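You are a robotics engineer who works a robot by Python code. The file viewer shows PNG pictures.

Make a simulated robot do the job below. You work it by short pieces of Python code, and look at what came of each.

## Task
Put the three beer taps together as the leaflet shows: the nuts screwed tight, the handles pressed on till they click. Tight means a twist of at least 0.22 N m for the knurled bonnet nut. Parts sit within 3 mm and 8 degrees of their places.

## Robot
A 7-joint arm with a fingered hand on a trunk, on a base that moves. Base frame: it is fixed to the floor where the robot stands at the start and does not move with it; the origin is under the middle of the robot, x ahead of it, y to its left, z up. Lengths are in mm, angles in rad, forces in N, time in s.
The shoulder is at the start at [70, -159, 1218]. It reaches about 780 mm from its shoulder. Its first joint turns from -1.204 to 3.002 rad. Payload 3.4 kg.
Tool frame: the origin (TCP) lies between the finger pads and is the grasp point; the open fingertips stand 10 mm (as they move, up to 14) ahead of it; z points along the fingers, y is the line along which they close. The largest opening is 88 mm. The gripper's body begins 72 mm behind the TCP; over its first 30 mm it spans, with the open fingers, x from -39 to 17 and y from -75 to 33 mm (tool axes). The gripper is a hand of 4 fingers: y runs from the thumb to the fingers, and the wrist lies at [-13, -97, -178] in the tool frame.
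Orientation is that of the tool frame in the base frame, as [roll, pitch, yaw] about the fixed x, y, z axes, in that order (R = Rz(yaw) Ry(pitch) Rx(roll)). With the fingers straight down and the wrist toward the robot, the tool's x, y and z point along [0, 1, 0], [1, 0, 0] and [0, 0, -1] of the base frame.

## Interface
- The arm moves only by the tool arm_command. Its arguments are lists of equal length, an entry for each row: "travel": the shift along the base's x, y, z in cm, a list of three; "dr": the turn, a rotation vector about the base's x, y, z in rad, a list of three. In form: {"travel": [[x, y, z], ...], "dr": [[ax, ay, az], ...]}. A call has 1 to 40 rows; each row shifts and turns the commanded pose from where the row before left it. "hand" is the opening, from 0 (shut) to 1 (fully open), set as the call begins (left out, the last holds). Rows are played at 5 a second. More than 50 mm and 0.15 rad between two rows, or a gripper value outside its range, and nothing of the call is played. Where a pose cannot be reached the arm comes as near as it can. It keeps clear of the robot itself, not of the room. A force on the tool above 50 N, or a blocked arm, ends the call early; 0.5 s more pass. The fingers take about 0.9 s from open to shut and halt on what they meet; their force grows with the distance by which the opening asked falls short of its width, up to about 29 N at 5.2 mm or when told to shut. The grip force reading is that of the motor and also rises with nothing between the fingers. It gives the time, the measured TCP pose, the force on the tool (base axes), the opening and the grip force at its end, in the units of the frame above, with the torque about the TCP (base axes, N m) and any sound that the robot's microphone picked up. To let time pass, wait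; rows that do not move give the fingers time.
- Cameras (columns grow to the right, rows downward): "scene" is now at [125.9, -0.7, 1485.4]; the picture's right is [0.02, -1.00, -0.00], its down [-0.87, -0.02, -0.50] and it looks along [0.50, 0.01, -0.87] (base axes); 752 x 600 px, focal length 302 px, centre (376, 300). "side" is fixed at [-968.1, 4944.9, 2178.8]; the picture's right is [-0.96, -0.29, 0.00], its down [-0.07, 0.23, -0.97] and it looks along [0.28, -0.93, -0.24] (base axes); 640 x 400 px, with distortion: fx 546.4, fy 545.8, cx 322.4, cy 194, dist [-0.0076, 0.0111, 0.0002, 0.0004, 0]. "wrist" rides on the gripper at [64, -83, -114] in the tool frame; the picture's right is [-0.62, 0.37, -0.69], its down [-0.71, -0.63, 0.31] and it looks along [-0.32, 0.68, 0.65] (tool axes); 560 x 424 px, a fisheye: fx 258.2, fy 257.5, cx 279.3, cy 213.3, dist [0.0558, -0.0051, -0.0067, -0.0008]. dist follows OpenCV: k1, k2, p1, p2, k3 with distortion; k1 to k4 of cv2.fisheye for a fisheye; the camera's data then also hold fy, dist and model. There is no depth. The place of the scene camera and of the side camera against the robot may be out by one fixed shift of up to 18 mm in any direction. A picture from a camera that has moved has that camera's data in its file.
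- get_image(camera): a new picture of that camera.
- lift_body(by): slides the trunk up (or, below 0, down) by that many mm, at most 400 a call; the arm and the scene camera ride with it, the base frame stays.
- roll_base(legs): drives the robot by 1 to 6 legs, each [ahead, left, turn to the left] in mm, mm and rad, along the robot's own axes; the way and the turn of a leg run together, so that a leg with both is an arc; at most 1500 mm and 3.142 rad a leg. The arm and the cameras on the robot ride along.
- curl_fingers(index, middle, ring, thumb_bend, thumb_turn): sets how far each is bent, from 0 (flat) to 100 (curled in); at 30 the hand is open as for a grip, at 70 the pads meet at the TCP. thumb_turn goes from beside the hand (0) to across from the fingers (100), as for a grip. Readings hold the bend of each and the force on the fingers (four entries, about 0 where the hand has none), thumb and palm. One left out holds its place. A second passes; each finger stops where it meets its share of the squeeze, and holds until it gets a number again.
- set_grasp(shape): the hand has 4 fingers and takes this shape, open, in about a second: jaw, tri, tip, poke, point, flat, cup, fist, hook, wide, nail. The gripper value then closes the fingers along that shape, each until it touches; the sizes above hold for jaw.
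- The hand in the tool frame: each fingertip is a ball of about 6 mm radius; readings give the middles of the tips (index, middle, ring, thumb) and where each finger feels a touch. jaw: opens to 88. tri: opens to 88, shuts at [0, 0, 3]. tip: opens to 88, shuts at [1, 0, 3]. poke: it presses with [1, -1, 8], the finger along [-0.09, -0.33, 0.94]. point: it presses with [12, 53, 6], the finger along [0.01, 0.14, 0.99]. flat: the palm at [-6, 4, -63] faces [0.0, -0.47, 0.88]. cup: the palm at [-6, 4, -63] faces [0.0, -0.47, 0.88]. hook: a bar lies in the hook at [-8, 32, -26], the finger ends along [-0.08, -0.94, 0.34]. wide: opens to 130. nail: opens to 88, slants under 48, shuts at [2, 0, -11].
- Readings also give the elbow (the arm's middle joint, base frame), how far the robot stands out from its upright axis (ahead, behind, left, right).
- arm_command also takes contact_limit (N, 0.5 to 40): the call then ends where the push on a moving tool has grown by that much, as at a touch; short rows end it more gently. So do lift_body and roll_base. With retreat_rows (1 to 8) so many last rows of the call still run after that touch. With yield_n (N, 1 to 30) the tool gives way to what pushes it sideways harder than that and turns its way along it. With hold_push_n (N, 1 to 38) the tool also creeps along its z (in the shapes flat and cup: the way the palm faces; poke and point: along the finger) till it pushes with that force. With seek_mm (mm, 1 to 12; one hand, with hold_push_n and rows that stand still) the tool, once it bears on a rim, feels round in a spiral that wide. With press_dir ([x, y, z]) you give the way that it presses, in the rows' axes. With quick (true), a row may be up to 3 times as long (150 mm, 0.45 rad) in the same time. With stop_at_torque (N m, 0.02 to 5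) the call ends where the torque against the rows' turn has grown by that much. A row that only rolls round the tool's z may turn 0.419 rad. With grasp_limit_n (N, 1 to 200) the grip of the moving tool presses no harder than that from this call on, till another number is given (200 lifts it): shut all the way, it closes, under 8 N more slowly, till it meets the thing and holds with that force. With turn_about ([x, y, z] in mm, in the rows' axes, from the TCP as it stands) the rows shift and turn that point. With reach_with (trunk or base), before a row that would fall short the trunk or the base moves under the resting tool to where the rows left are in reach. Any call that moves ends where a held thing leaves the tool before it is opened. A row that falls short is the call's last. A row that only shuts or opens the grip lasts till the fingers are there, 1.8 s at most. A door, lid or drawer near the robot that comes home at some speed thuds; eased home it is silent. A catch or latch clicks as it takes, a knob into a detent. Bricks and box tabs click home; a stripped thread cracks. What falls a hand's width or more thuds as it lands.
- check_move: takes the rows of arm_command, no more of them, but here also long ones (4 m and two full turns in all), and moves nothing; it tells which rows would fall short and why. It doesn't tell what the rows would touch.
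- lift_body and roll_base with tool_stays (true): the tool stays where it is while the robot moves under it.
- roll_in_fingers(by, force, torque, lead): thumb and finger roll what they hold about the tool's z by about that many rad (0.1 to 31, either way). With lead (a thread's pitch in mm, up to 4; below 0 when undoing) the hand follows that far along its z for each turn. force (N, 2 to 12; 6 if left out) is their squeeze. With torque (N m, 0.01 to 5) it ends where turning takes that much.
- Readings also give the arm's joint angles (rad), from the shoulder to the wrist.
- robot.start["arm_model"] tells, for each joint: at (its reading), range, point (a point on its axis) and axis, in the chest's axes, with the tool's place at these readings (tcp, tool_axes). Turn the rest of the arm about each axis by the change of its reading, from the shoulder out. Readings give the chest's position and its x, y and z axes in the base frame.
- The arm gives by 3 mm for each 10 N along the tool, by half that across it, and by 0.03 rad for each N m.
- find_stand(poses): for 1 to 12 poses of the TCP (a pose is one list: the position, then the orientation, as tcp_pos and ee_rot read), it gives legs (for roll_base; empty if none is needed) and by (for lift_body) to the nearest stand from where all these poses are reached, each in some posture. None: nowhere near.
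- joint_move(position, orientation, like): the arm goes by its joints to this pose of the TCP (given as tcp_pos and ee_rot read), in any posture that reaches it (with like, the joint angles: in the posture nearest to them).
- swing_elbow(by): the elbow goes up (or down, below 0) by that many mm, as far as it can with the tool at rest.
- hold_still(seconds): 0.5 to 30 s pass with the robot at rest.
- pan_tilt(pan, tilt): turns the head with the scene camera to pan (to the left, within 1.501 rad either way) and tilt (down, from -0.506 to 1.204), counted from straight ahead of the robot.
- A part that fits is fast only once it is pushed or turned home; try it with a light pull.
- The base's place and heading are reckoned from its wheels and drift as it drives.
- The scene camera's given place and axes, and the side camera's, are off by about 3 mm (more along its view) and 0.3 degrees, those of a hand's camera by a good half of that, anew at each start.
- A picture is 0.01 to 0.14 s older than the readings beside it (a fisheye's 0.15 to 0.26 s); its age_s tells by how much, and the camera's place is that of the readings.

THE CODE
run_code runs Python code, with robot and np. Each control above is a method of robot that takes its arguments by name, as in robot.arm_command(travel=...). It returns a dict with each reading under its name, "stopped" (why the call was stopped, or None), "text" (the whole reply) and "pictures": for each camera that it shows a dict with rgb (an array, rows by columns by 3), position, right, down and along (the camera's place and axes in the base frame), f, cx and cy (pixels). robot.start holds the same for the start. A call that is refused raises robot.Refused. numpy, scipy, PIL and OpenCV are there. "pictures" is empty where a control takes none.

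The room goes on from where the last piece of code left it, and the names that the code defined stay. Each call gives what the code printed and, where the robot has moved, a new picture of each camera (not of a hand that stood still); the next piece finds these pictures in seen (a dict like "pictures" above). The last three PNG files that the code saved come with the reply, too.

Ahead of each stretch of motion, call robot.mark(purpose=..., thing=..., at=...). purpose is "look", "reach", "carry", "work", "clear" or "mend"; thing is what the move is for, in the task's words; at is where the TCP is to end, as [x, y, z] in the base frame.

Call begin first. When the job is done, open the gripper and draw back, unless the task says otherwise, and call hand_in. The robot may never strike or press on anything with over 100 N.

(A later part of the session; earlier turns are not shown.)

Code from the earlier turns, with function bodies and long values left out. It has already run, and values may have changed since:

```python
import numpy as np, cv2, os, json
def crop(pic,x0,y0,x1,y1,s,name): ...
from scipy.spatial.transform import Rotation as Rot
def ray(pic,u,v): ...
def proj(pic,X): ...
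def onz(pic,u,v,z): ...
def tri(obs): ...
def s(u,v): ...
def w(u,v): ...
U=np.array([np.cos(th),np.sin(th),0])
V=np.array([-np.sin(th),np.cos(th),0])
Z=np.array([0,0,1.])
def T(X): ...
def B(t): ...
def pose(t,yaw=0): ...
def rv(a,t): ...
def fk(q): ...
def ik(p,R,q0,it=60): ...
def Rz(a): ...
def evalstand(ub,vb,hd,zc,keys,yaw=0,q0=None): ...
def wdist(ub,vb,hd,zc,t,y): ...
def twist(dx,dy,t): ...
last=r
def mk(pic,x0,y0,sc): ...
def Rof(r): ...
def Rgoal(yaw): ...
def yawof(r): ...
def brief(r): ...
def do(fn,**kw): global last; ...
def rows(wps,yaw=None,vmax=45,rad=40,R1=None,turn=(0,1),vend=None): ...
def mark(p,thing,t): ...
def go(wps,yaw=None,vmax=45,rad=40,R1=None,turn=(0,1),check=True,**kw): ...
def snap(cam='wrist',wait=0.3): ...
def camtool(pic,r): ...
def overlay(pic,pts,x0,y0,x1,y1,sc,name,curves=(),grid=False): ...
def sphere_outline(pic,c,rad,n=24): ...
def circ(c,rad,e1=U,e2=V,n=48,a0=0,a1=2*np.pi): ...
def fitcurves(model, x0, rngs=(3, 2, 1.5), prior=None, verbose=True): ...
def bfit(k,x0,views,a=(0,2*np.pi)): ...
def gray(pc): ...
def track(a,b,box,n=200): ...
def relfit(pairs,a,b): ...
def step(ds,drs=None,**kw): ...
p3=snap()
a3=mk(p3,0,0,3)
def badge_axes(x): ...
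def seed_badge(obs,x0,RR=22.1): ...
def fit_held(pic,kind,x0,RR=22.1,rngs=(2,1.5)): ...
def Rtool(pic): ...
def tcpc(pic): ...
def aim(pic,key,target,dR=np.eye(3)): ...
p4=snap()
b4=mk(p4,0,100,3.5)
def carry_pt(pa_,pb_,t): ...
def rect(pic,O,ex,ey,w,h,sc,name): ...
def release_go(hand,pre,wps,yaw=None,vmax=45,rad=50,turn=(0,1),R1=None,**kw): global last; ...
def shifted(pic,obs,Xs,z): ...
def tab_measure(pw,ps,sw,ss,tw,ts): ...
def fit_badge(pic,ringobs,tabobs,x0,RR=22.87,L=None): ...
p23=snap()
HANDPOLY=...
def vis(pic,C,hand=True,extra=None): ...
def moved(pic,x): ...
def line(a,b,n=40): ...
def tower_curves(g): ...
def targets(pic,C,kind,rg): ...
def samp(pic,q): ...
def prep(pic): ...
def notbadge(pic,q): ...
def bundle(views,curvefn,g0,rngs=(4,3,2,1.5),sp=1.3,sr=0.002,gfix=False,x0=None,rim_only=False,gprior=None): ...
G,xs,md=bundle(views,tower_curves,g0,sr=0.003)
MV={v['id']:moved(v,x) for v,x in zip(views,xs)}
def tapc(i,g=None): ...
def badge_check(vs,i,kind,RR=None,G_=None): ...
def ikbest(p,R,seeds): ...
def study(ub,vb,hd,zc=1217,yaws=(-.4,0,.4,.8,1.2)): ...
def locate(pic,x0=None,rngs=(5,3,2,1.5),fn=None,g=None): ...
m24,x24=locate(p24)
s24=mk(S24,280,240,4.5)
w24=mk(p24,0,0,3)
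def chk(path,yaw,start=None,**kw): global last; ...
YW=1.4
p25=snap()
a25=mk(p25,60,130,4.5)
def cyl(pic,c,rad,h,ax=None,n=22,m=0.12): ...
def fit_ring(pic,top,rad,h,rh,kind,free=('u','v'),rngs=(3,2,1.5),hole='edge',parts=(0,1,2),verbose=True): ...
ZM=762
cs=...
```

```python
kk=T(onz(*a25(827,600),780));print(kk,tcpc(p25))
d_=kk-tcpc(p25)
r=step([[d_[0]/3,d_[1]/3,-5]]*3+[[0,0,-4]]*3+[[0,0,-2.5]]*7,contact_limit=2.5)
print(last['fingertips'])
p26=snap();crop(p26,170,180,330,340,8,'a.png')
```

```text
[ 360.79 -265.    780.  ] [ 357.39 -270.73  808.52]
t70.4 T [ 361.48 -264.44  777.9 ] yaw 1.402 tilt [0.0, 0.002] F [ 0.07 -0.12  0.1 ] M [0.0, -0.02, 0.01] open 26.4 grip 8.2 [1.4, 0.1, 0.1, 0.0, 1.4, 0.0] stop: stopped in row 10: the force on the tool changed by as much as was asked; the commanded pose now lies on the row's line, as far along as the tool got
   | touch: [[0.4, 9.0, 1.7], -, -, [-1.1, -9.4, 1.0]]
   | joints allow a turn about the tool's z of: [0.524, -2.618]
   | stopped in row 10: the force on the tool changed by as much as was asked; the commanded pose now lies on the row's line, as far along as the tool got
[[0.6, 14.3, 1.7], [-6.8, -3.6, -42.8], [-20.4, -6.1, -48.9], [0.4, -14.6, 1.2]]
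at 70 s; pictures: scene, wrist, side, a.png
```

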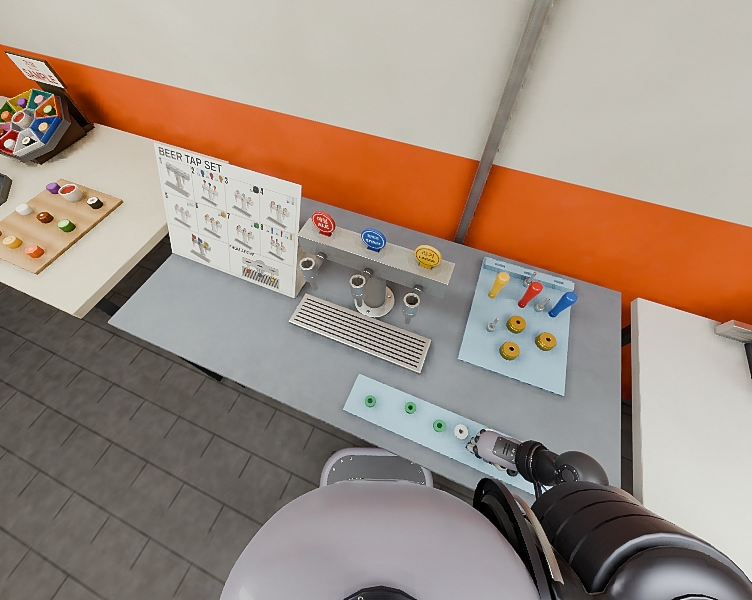

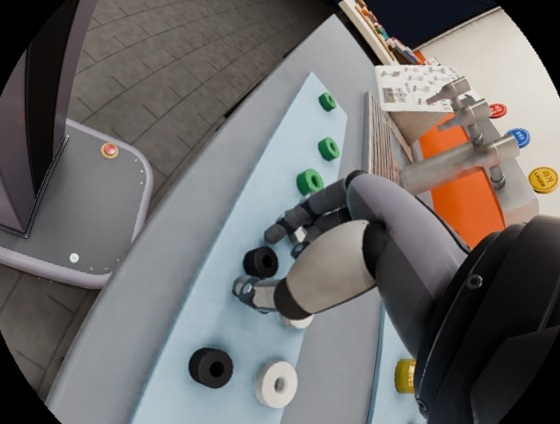

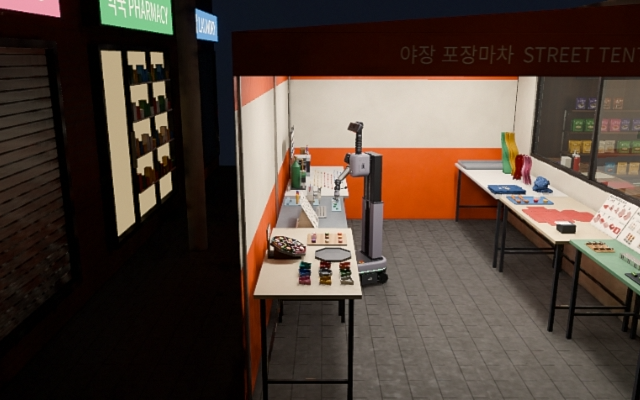

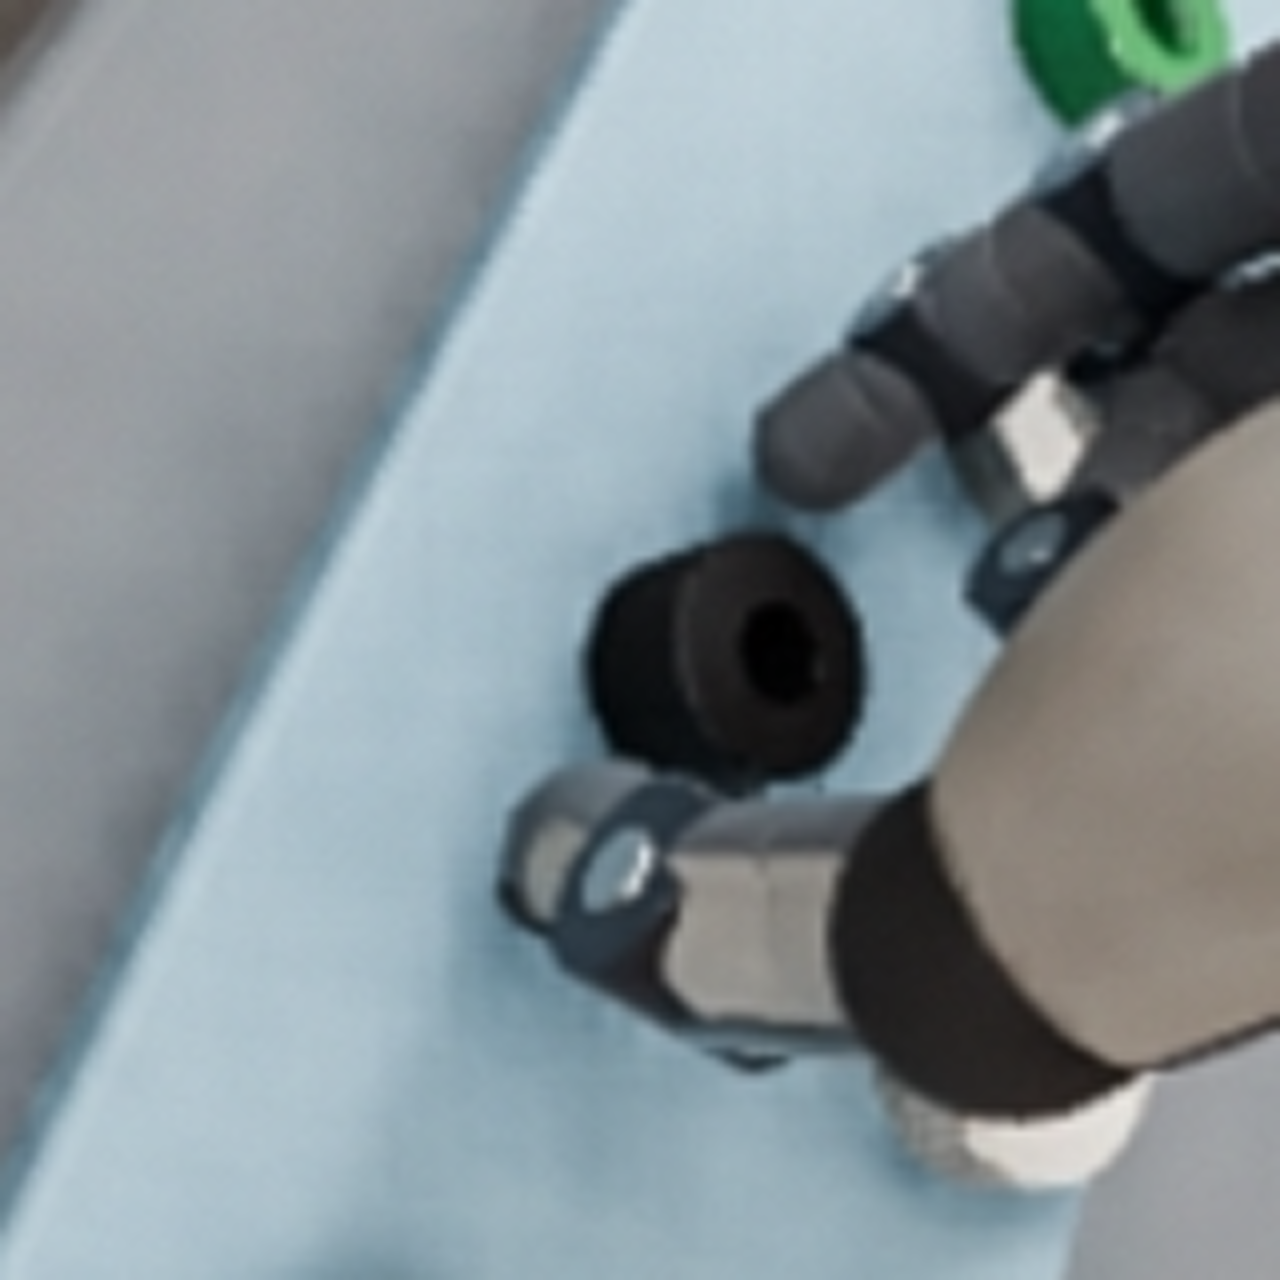

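```python
do('hold_still',seconds=0.5);print(last['fingertips'])
p26=snap();prep(p26);a26=mk(p26,170,180,8)
print(tcpc(p26))
for zt in (779,781,783):
    d,c=fit_ring(p26,T(onz(*a26(783,650),zt)),9.3,11.5,3.8,'out',free=('u','v','r','h','rh'))
tips=[B(tcpc(p26))+Rtool(p26)@np.array(last['fingertips'][i]) for i in (0,3)]
overlay(p26,tips,170,180,330,340,8,'a.png',c+[sphere_outline(p26,t,6) for t in tips])
```

```text
t71.0 T [ 361.41 -264.32  778.3 ] yaw 1.402 tilt [0.001, 0.004] F [-0.74  0.65  0.8 ] M [0.01, 0.03, 0.01] open 25.1 grip 0.0 [0.0, 0.0, 0.0, 0.0, 0.1, 0.0] stop: None
   | mean force: [0.2, 0.22, -0.11]
[[0.8, 18.1, 2.8], [-6.4, -3.0, -45.1], [-21.2, -5.7, -50.9], [0.1, -18.4, 2.1]]
[ 360.29 -265.26  779.19]
{'u': 363.38, 'v': -264.2, 'z': 779.0, 'r': 9.29, 'h': 11.75, 'rh': 3.87}
{'u': 361.96, 'v': -265.47, 'z': 781.0, 'r': 9.13, 'h': 11.5, 'rh': 3.8}
{'u': 360.54, 'v': -266.75, 'z': 783.0, 'r': 8.97, 'h': 11.32, 'rh': 3.73}
at 71 s; pictures: scene, wrist, side, a.png
```

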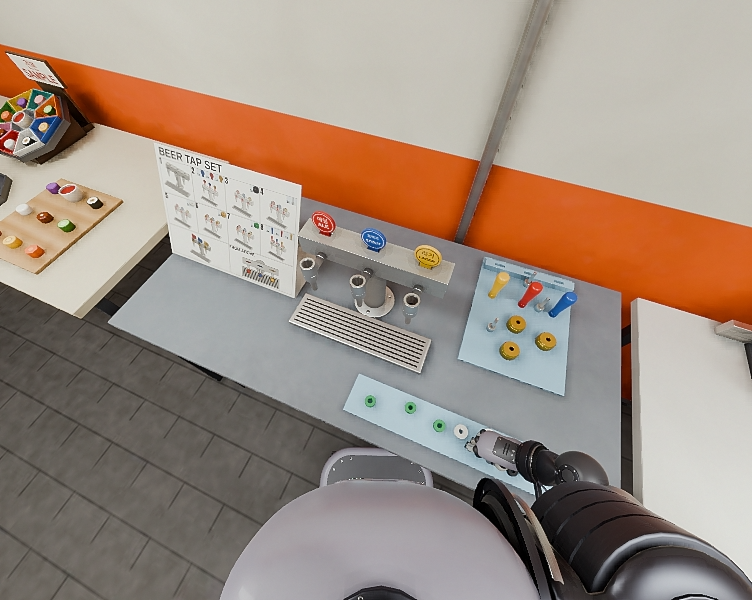

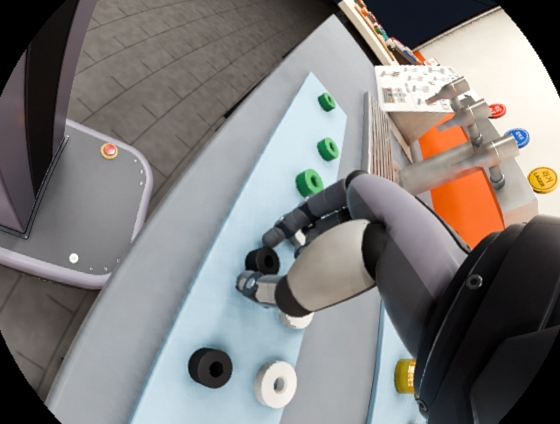

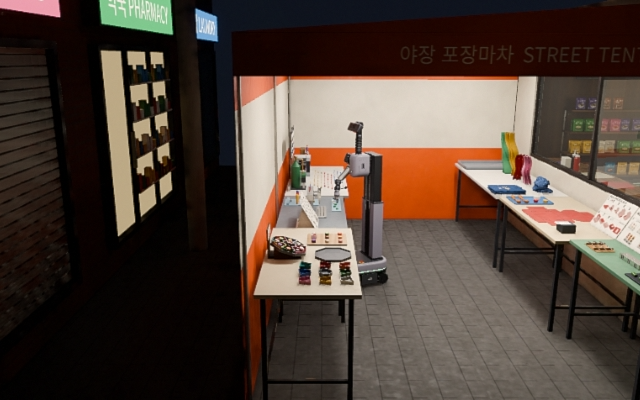

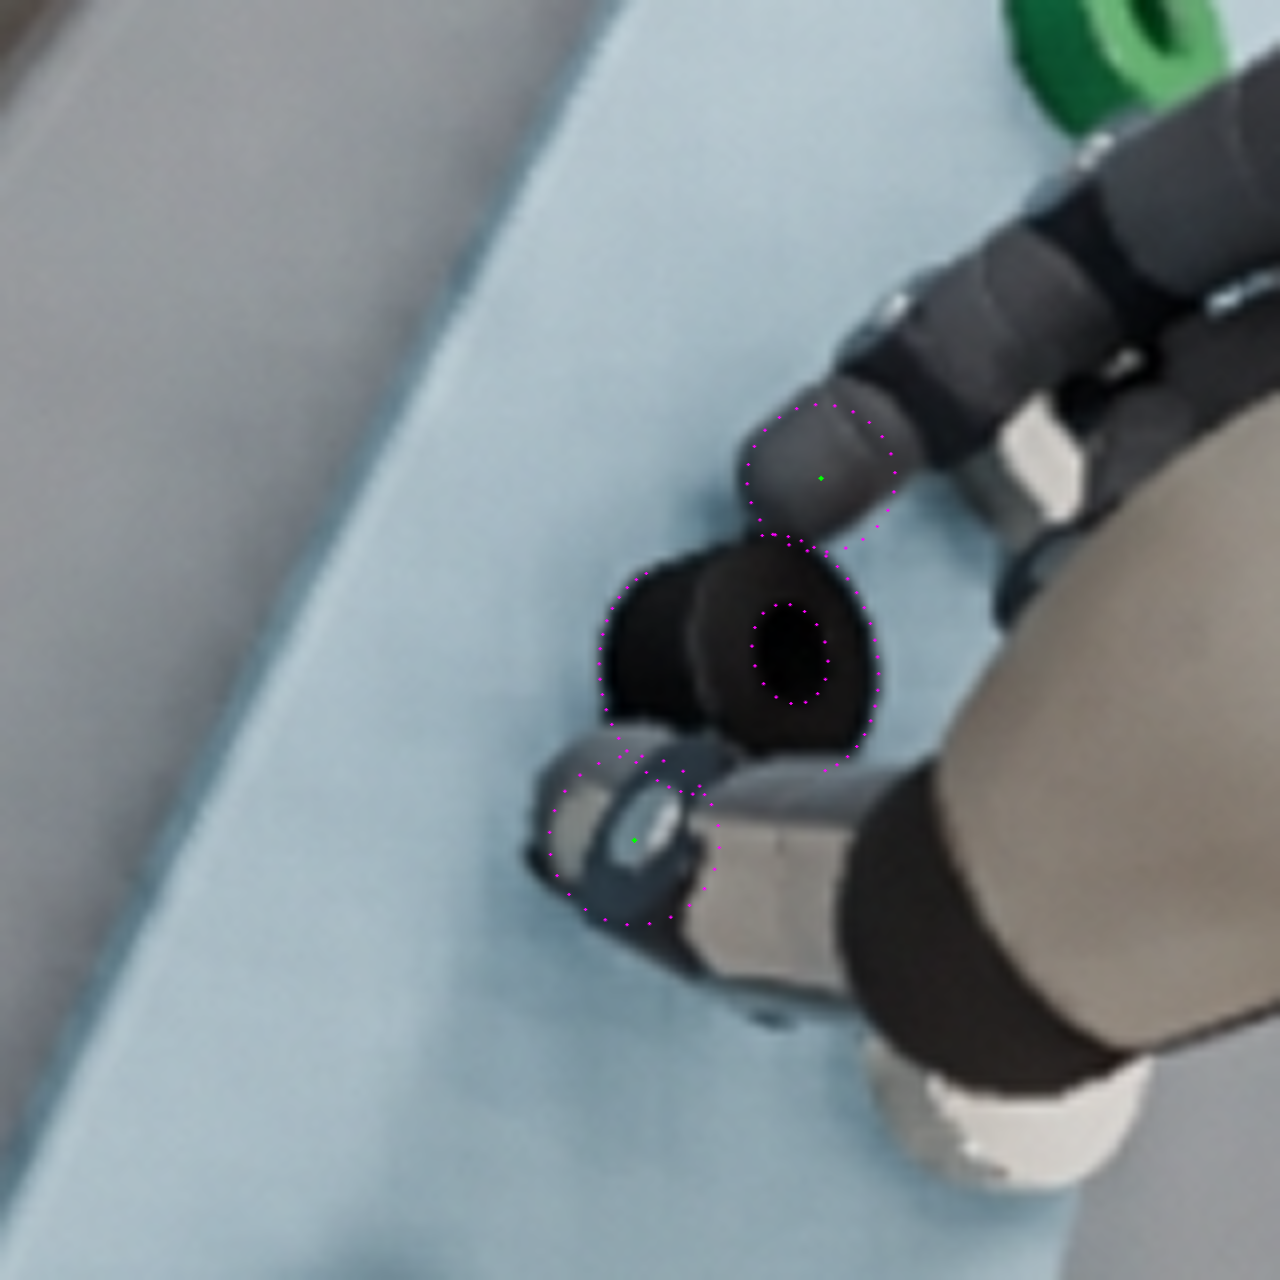

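```python
CT=np.array([62.7,-83.8,-115.0]);ZM=769.3
step([[3.2,-0.7,2.0],[0,0,0]])
step([[0,0,0]]*3,hand=0,grasp_limit_n=5);print(last['fingertips'])
p27=snap();crop(p27,200,200,320,320,9,'a.png')
```

```text
t72.0 T [ 366.13 -264.29  781.  ] yaw 1.402 tilt [0.001, 0.004] F [ 0.63  0.02 -0.1 ] M [0.0, -0.02, 0.0] open 34.3 grip 0.0 [0.0, 0.0, 0.0, 0.0, 0.0, 0.0] stop: None
   | joints allow a turn about the tool's z of: [0.524, -2.443]
t73.8 T [ 365.93 -264.23  781.  ] yaw 1.402 tilt [0.001, 0.004] F [-0.54  1.32  0.8 ] M [0.01, 0.04, -0.01] open 14.5 grip 4.9 [4.7, 0.0, 0.0, 0.0, 4.7, 0.1] stop: None
   | mean force: [-0.16, 0.05, 0.0]
   | touch: [[0.5, 10.0, 3.6], -, -, [0.4, -7.5, 3.3]]
   | joints allow a turn about the tool's z of: [0.524, -2.443]
[[-0.1, 13.9, 3.4], [-7.6, -3.3, -46.5], [-21.5, -6.0, -51.4], [-0.1, -12.9, 3.3]]
at 74 s; pictures: scene, wrist, side, a.png
```

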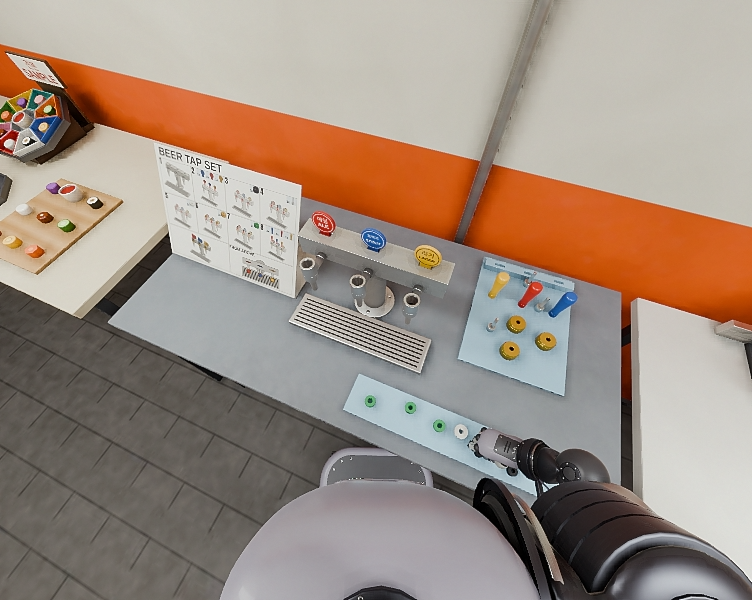

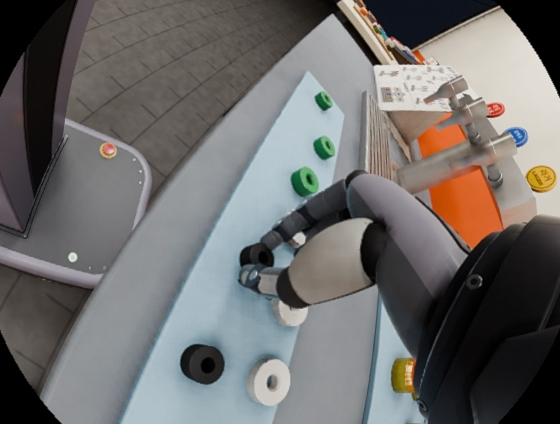

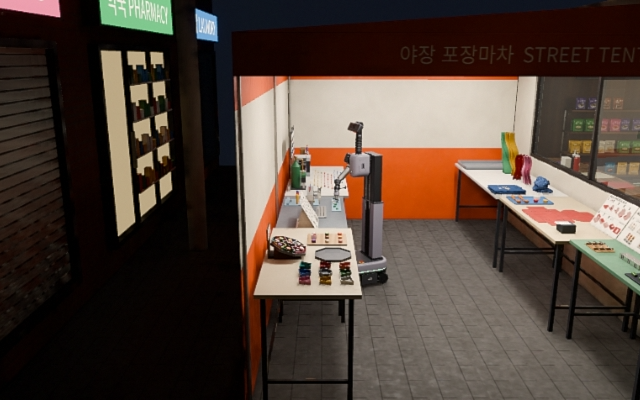

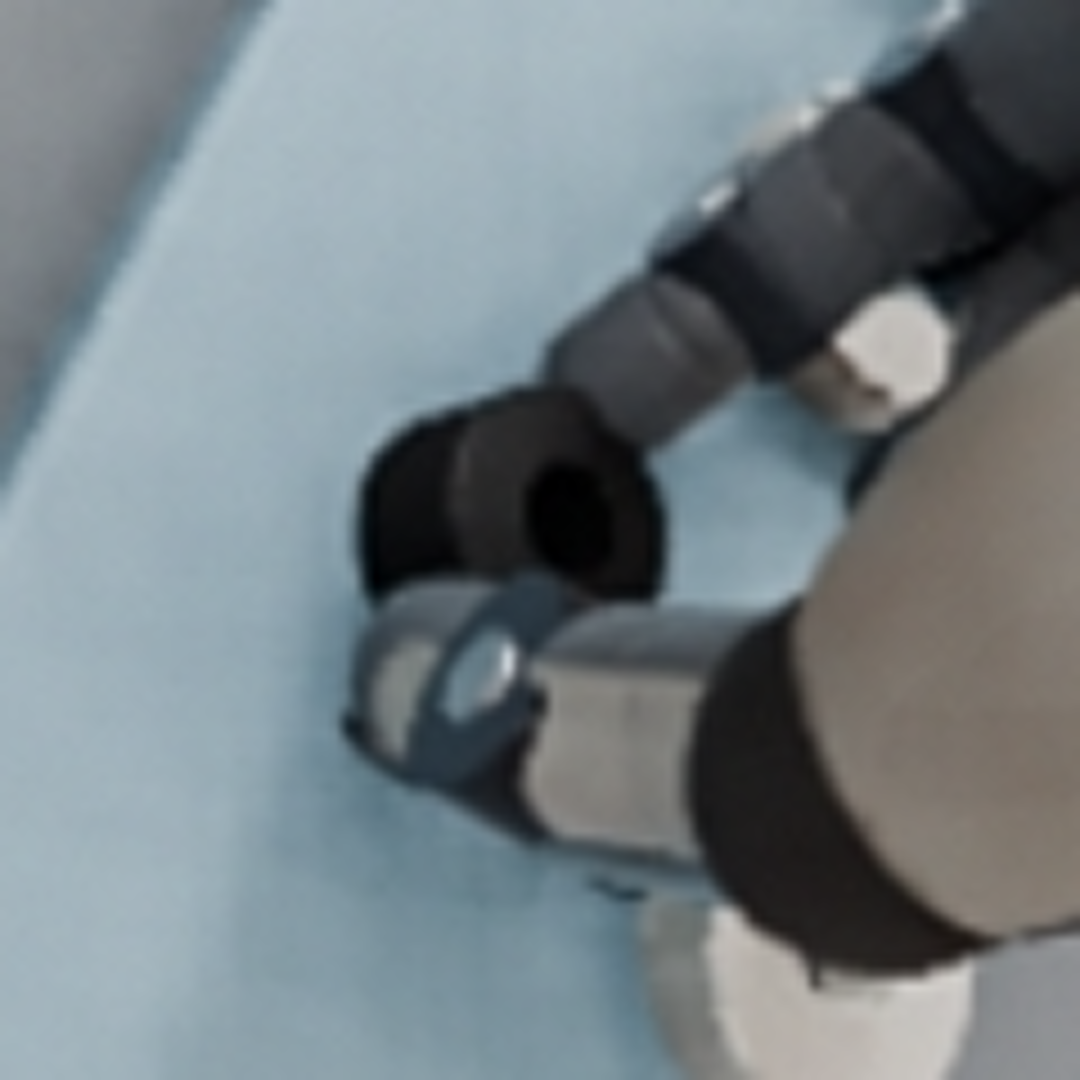

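```python
mark('carry','black seal',(549,195,984))
u0=T(last['tcp_pos'])
go([u0+[0,0,40],(490,-200,880),(515,-75,1010),(549,195,1025),(549,195,998)],YW,rad=60)
print(last['fingertips'],last['joint angles'])
p28=snap();m28,x28=locate(p28)
overlay(m28,[],130,130,400,400,4.5,'a.png',[c for c,k in tower_curves(G)])
```

```text
t78.4 T [547.49 195.89 995.5 ] yaw 1.402 tilt [-0.002, 0.002] F [ 0.35 -0.21 -0.3 ] M [0.04, -0.01, -0.04] open 16.2 grip 4.7 [4.7, 0.0, 0.0, 0.0, 4.7, 0.1] stop: None
   | touch: [[-0.9, 10.6, 3.5], -, -, [0.0, -7.5, 2.1]]
   | joints allow a turn about the tool's z of: [0.0, -1.222]
[[-0.1, 13.9, 3.4], [-6.5, -2.2, -47.7], [-21.2, -4.2, -54.0], [0.1, -12.3, 2.6]] [1.92, 0.126, 0.988, 1.503, -1.307, -0.456, 0.246]
view corr [ 0.92  2.18 -0.18] [ 0.6  -0.12  0.14] med 0.18
at 78 s; pictures: scene, wrist, side, a.png
```

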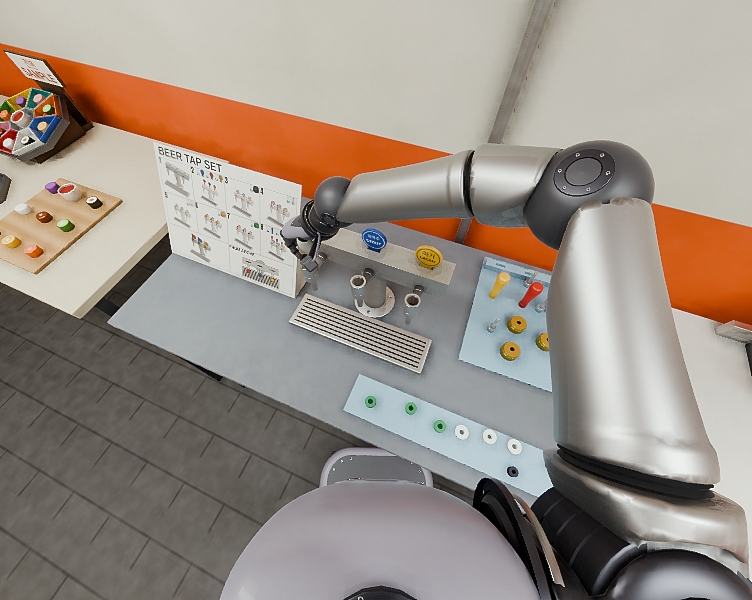

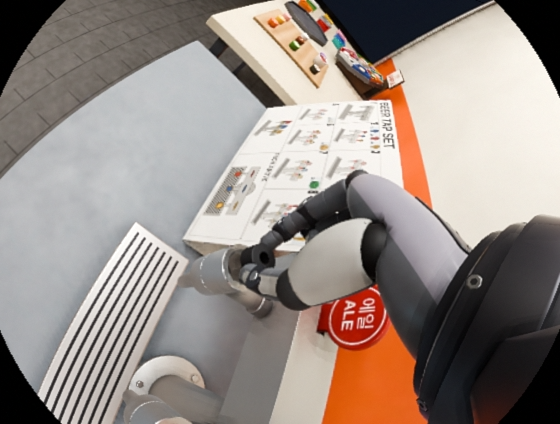

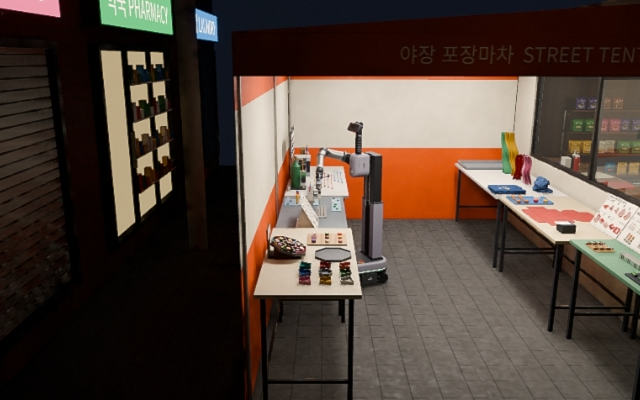

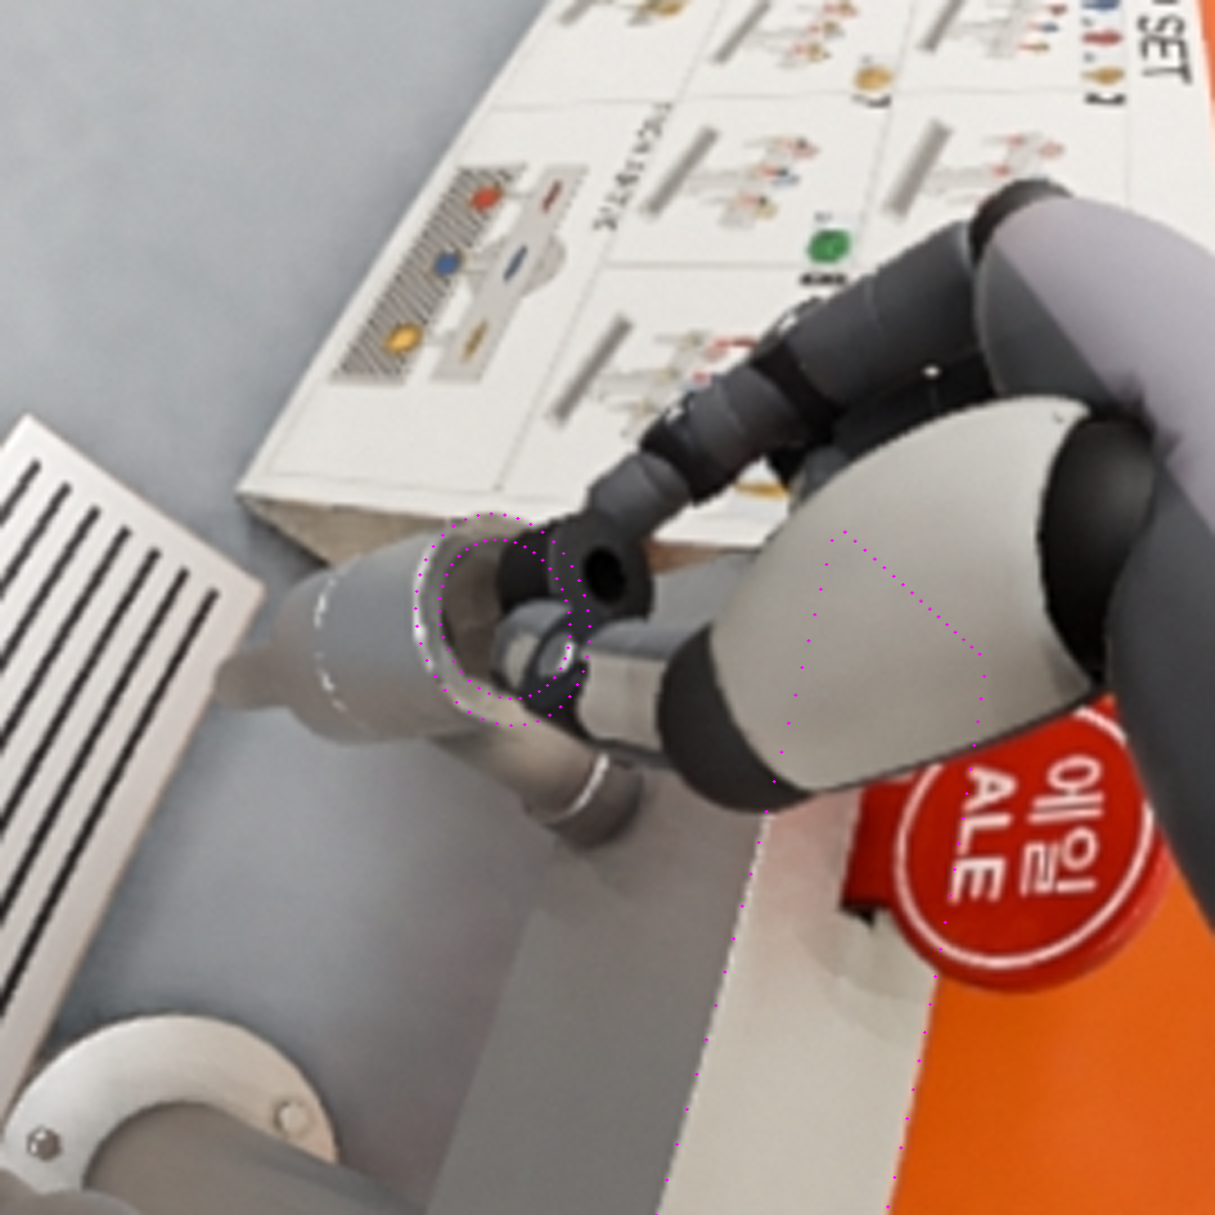

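```python
HANDPOLY0=HANDPOLY.copy()
POLY_TIP=np.array([[238,246],[258,237],[345,163],[400,168],[470,232],[560,205],[560,424],[410,424],[410,340],[375,292],[300,314],[275,304],[246,295],[236,277]],np.int32)
# tray outline in the tower frame from earlier views
def tray_curves(t):
    c=B((t[0],t[1],t[2]));eu=Rz(t[3])@U;ev=Rz(t[3])@V;a,b=t[4],t[5];o=[]
    for sg in(1,-1):
        o.append((line(c+sg*a*eu-(b-5)*ev,c+sg*a*eu+(b-5)*ev,30),'edge'));o.append((line(c+sg*b*ev-(a-5)*eu,c+sg*b*ev+(a-5)*eu,14),'edge'))
    return o
m3=MV[p3['id']];m4=MV[p4['id']];m23=MV[p23['id']]
cFL=tri([(m3,)+a3(9,878)[1:],(m4,)+b4(114,879)[1:],(m24,)+w24(86,494)[1:]]);cBL=tri([(m3,)+a3(130,746)[1:],(m4,)+b4(257,690)[1:],(m24,)+w24(235,427)[1:]])
cFR=tri([(m23,)+mk(p23,0,0,3.3)(385,1297)[1:],(m24,)+w24(461,1075)[1:]]);cBR=tri([(m3,)+a3(637,1163)[1:],(m24,)+w24(574,962)[1:]])
for c in(cFL,cBL,cFR,cBR):print(T(c[0]),c[1])
HANDPOLY=POLY_TIP
m28,x28=locate(p28,x28,rngs=(3,2,1.5))
hc=T(onz(m28,263.7,256.5,tcpc(m28)[2]));prep(m28)
def fit_heldring(m,rad,h,rh,kind,top0,hole='edge',skip=None,free='uv',rngs=(2.5,2,1.5),ax=None):
    """held ring: fits u,v (and z if asked); only points off the thumb are used"""
    thumb=np.array(skip if skip is not None else [[234,272],[243,262],[262,261],[272,265],[300,262],[300,320],[234,300]],np.int32)
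    def model(x):
        c=B(np.r_[x[:2],x[2] if 'z' in free else top0[2]]);a,b=cyl(m,c,rad,h,ax)
        return [(m,a,kind),(m,b,kind),(m,circ(c,rh,n=20),hole)]
    x0=np.array(top0[:3 if 'z' in free else 2],float);ms=[]
    for pc,C,k in model(x0):
        q=proj(m,C);ms.append(np.array([cv2.pointPolygonTest(thumb,(float(a),float(b)),False)<0 for a,b in q]))
    x=fitcurves(lambda x:[(pc,C[ok],k) for (pc,C,k),ok in zip(model(x),ms) if ok.sum()>3],x0,rngs=rngs,verbose=False)
    return (x if 'z' in free else np.r_[x,top0[2]]),[C[ok] for (pc,C,k),ok in zip(model(x),ms) if ok.sum()>1]
top,cs=fit_heldring(m28,9.1,11.5,3.8,'out',hc,hole='out');print('seal top',top,'pinch',tcpc(m28),'tap',tapc(1))
overlay(m28,[],190,210,310,320,10,'a.png',[c for c,k in tower_curves(G)][:2]+cs)
```

```text
[485.59 261.22 769.7 ] [0.5, 0.2, 0.4]
[577.   259.67 774.96] [0.8, 0.4, 0.7]
[480.47 -97.4  769.58] [0.2, 0.2]
[570.15 -96.45 774.62] [0.2, 0.2]
view corr [ 0.95  2.09 -0.47] [ 0.4  -0.98  0.44] med 0.38
seal top [547.01 198.34 996.38] pinch [546.53 197.44 996.38] tap [548.28 196.66 974.22]
at 78 s; pictures: a.png
```

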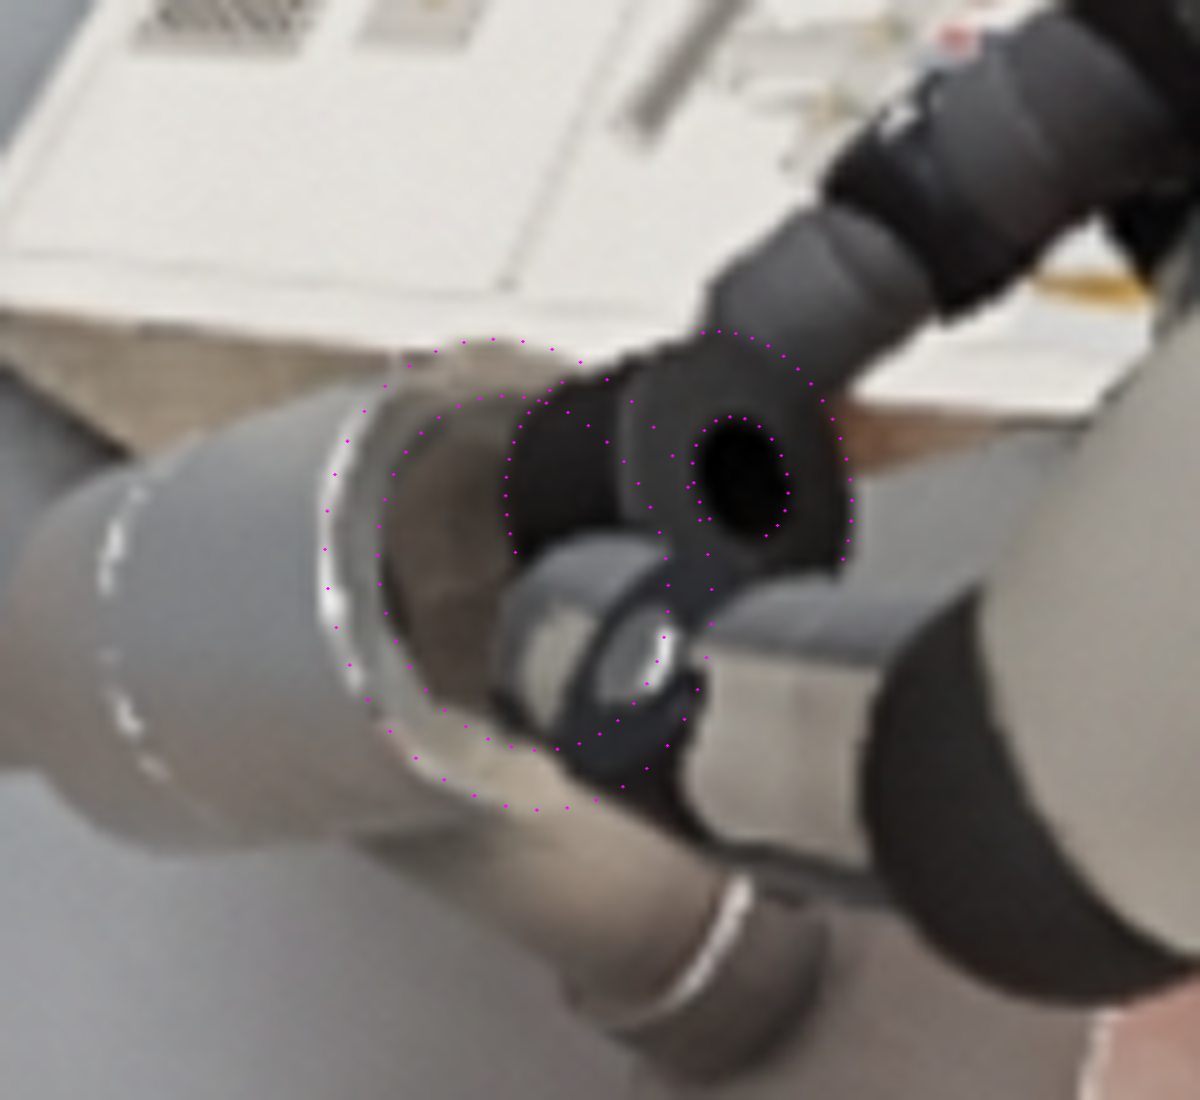

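```python
d_=tapc(1)-top
r=step([[d_[0]/2,d_[1]/2,-3]]*2+[[0,0,-2.5]]*2+[[0,0,-1.3]]*2,contact_limit=3)
p29=snap();m29,x29=locate(p29,x28,rngs=(3,2,1.5));prep(m29)
top,cs=fit_heldring(m29,9.1,11.5,3.8,'out',T(onz(m29,263.7,256.5,tcpc(m29)[2])),hole='out');print('seal top',top,'pinch',tcpc(m29),'tap',tapc(1))
overlay(m29,[],200,210,310,320,10,'a.png',[c for c,k in tower_curves(G)][:2]+cs)
```

```text
t79.9 T [550.99 193.98 985.1 ] yaw 1.402 tilt [0.001, 0.004] F [ 1.32 -2.18  3.  ] M [0.01, 0.02, -0.03] open 16.2 grip 5.1 [7.9, 0.0, 0.1, 0.1, 5.1, 0.0] stop: None
   | touch: [[0.9, 12.4, 6.3], -, -, [0.2, -9.1, 1.8]]
   | joints allow a turn about the tool's z of: [0.0, -1.222]
view corr [-0.43  0.48  0.8 ] [-0.06 -0.72  0.62] med 0.30
seal top [548.41 195.37 985.83] pinch [547.99 194.56 985.83] tap [548.28 196.66 974.22]
at 80 s; pictures: scene, wrist, side, a.png
```

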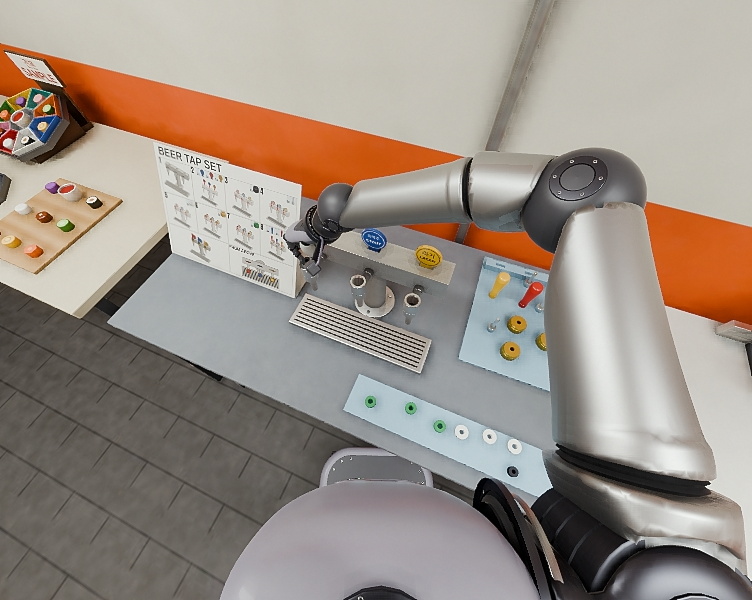

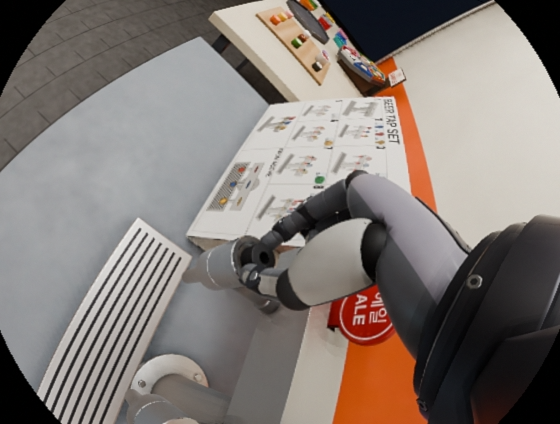

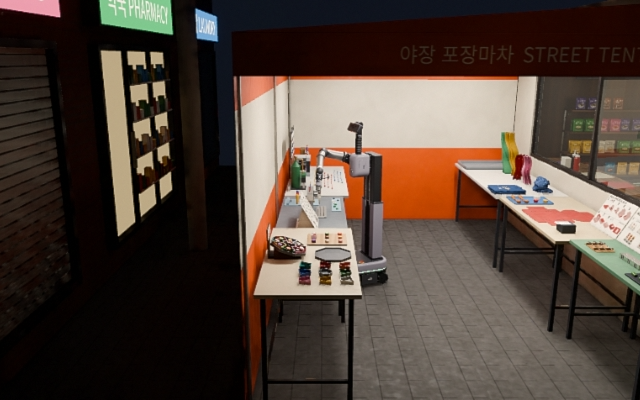

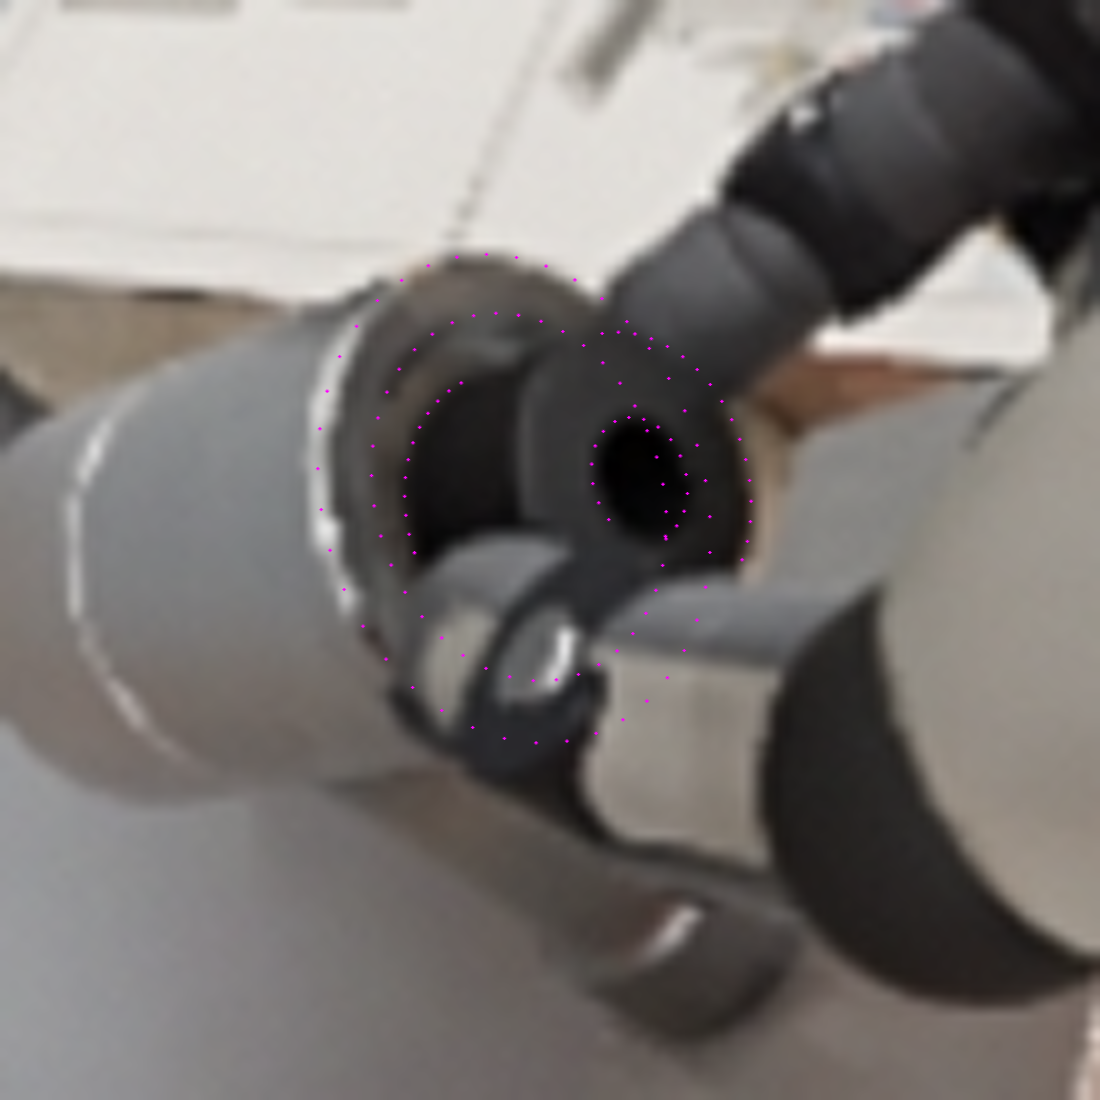

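```python
mark('clear','black seal',(549,195,1030))
u0=T(last['tcp_pos'])
release_go(0.33,[[0,0,0.8],[0,0,0],[0,0,0]],[u0+[0,0,50]],yaw=YW,vmax=25,count=0)
p30=snap();crop(p30,160,210,300,330,9,'a.png')
S30=robot.get_image(camera='scene')['pictures']['scene'];crop(S30,285,240,335,290,16,'b.png')
```

```text
t82.5 T [ 550.88  191.92 1033.4 ] yaw 1.398 tilt [0.004, -0.005] F [-0.29  0.4  -0.2 ] M [0.0, -0.04, 0.01] open 29.5 grip 0.1 [0.0, 0.0, 0.0, 0.0, 0.0, 0.0] stop: None
   | joints allow a turn about the tool's z of: [1.047, -1.222]
at 82 s; pictures: scene, wrist, side, a.png, b.png
```

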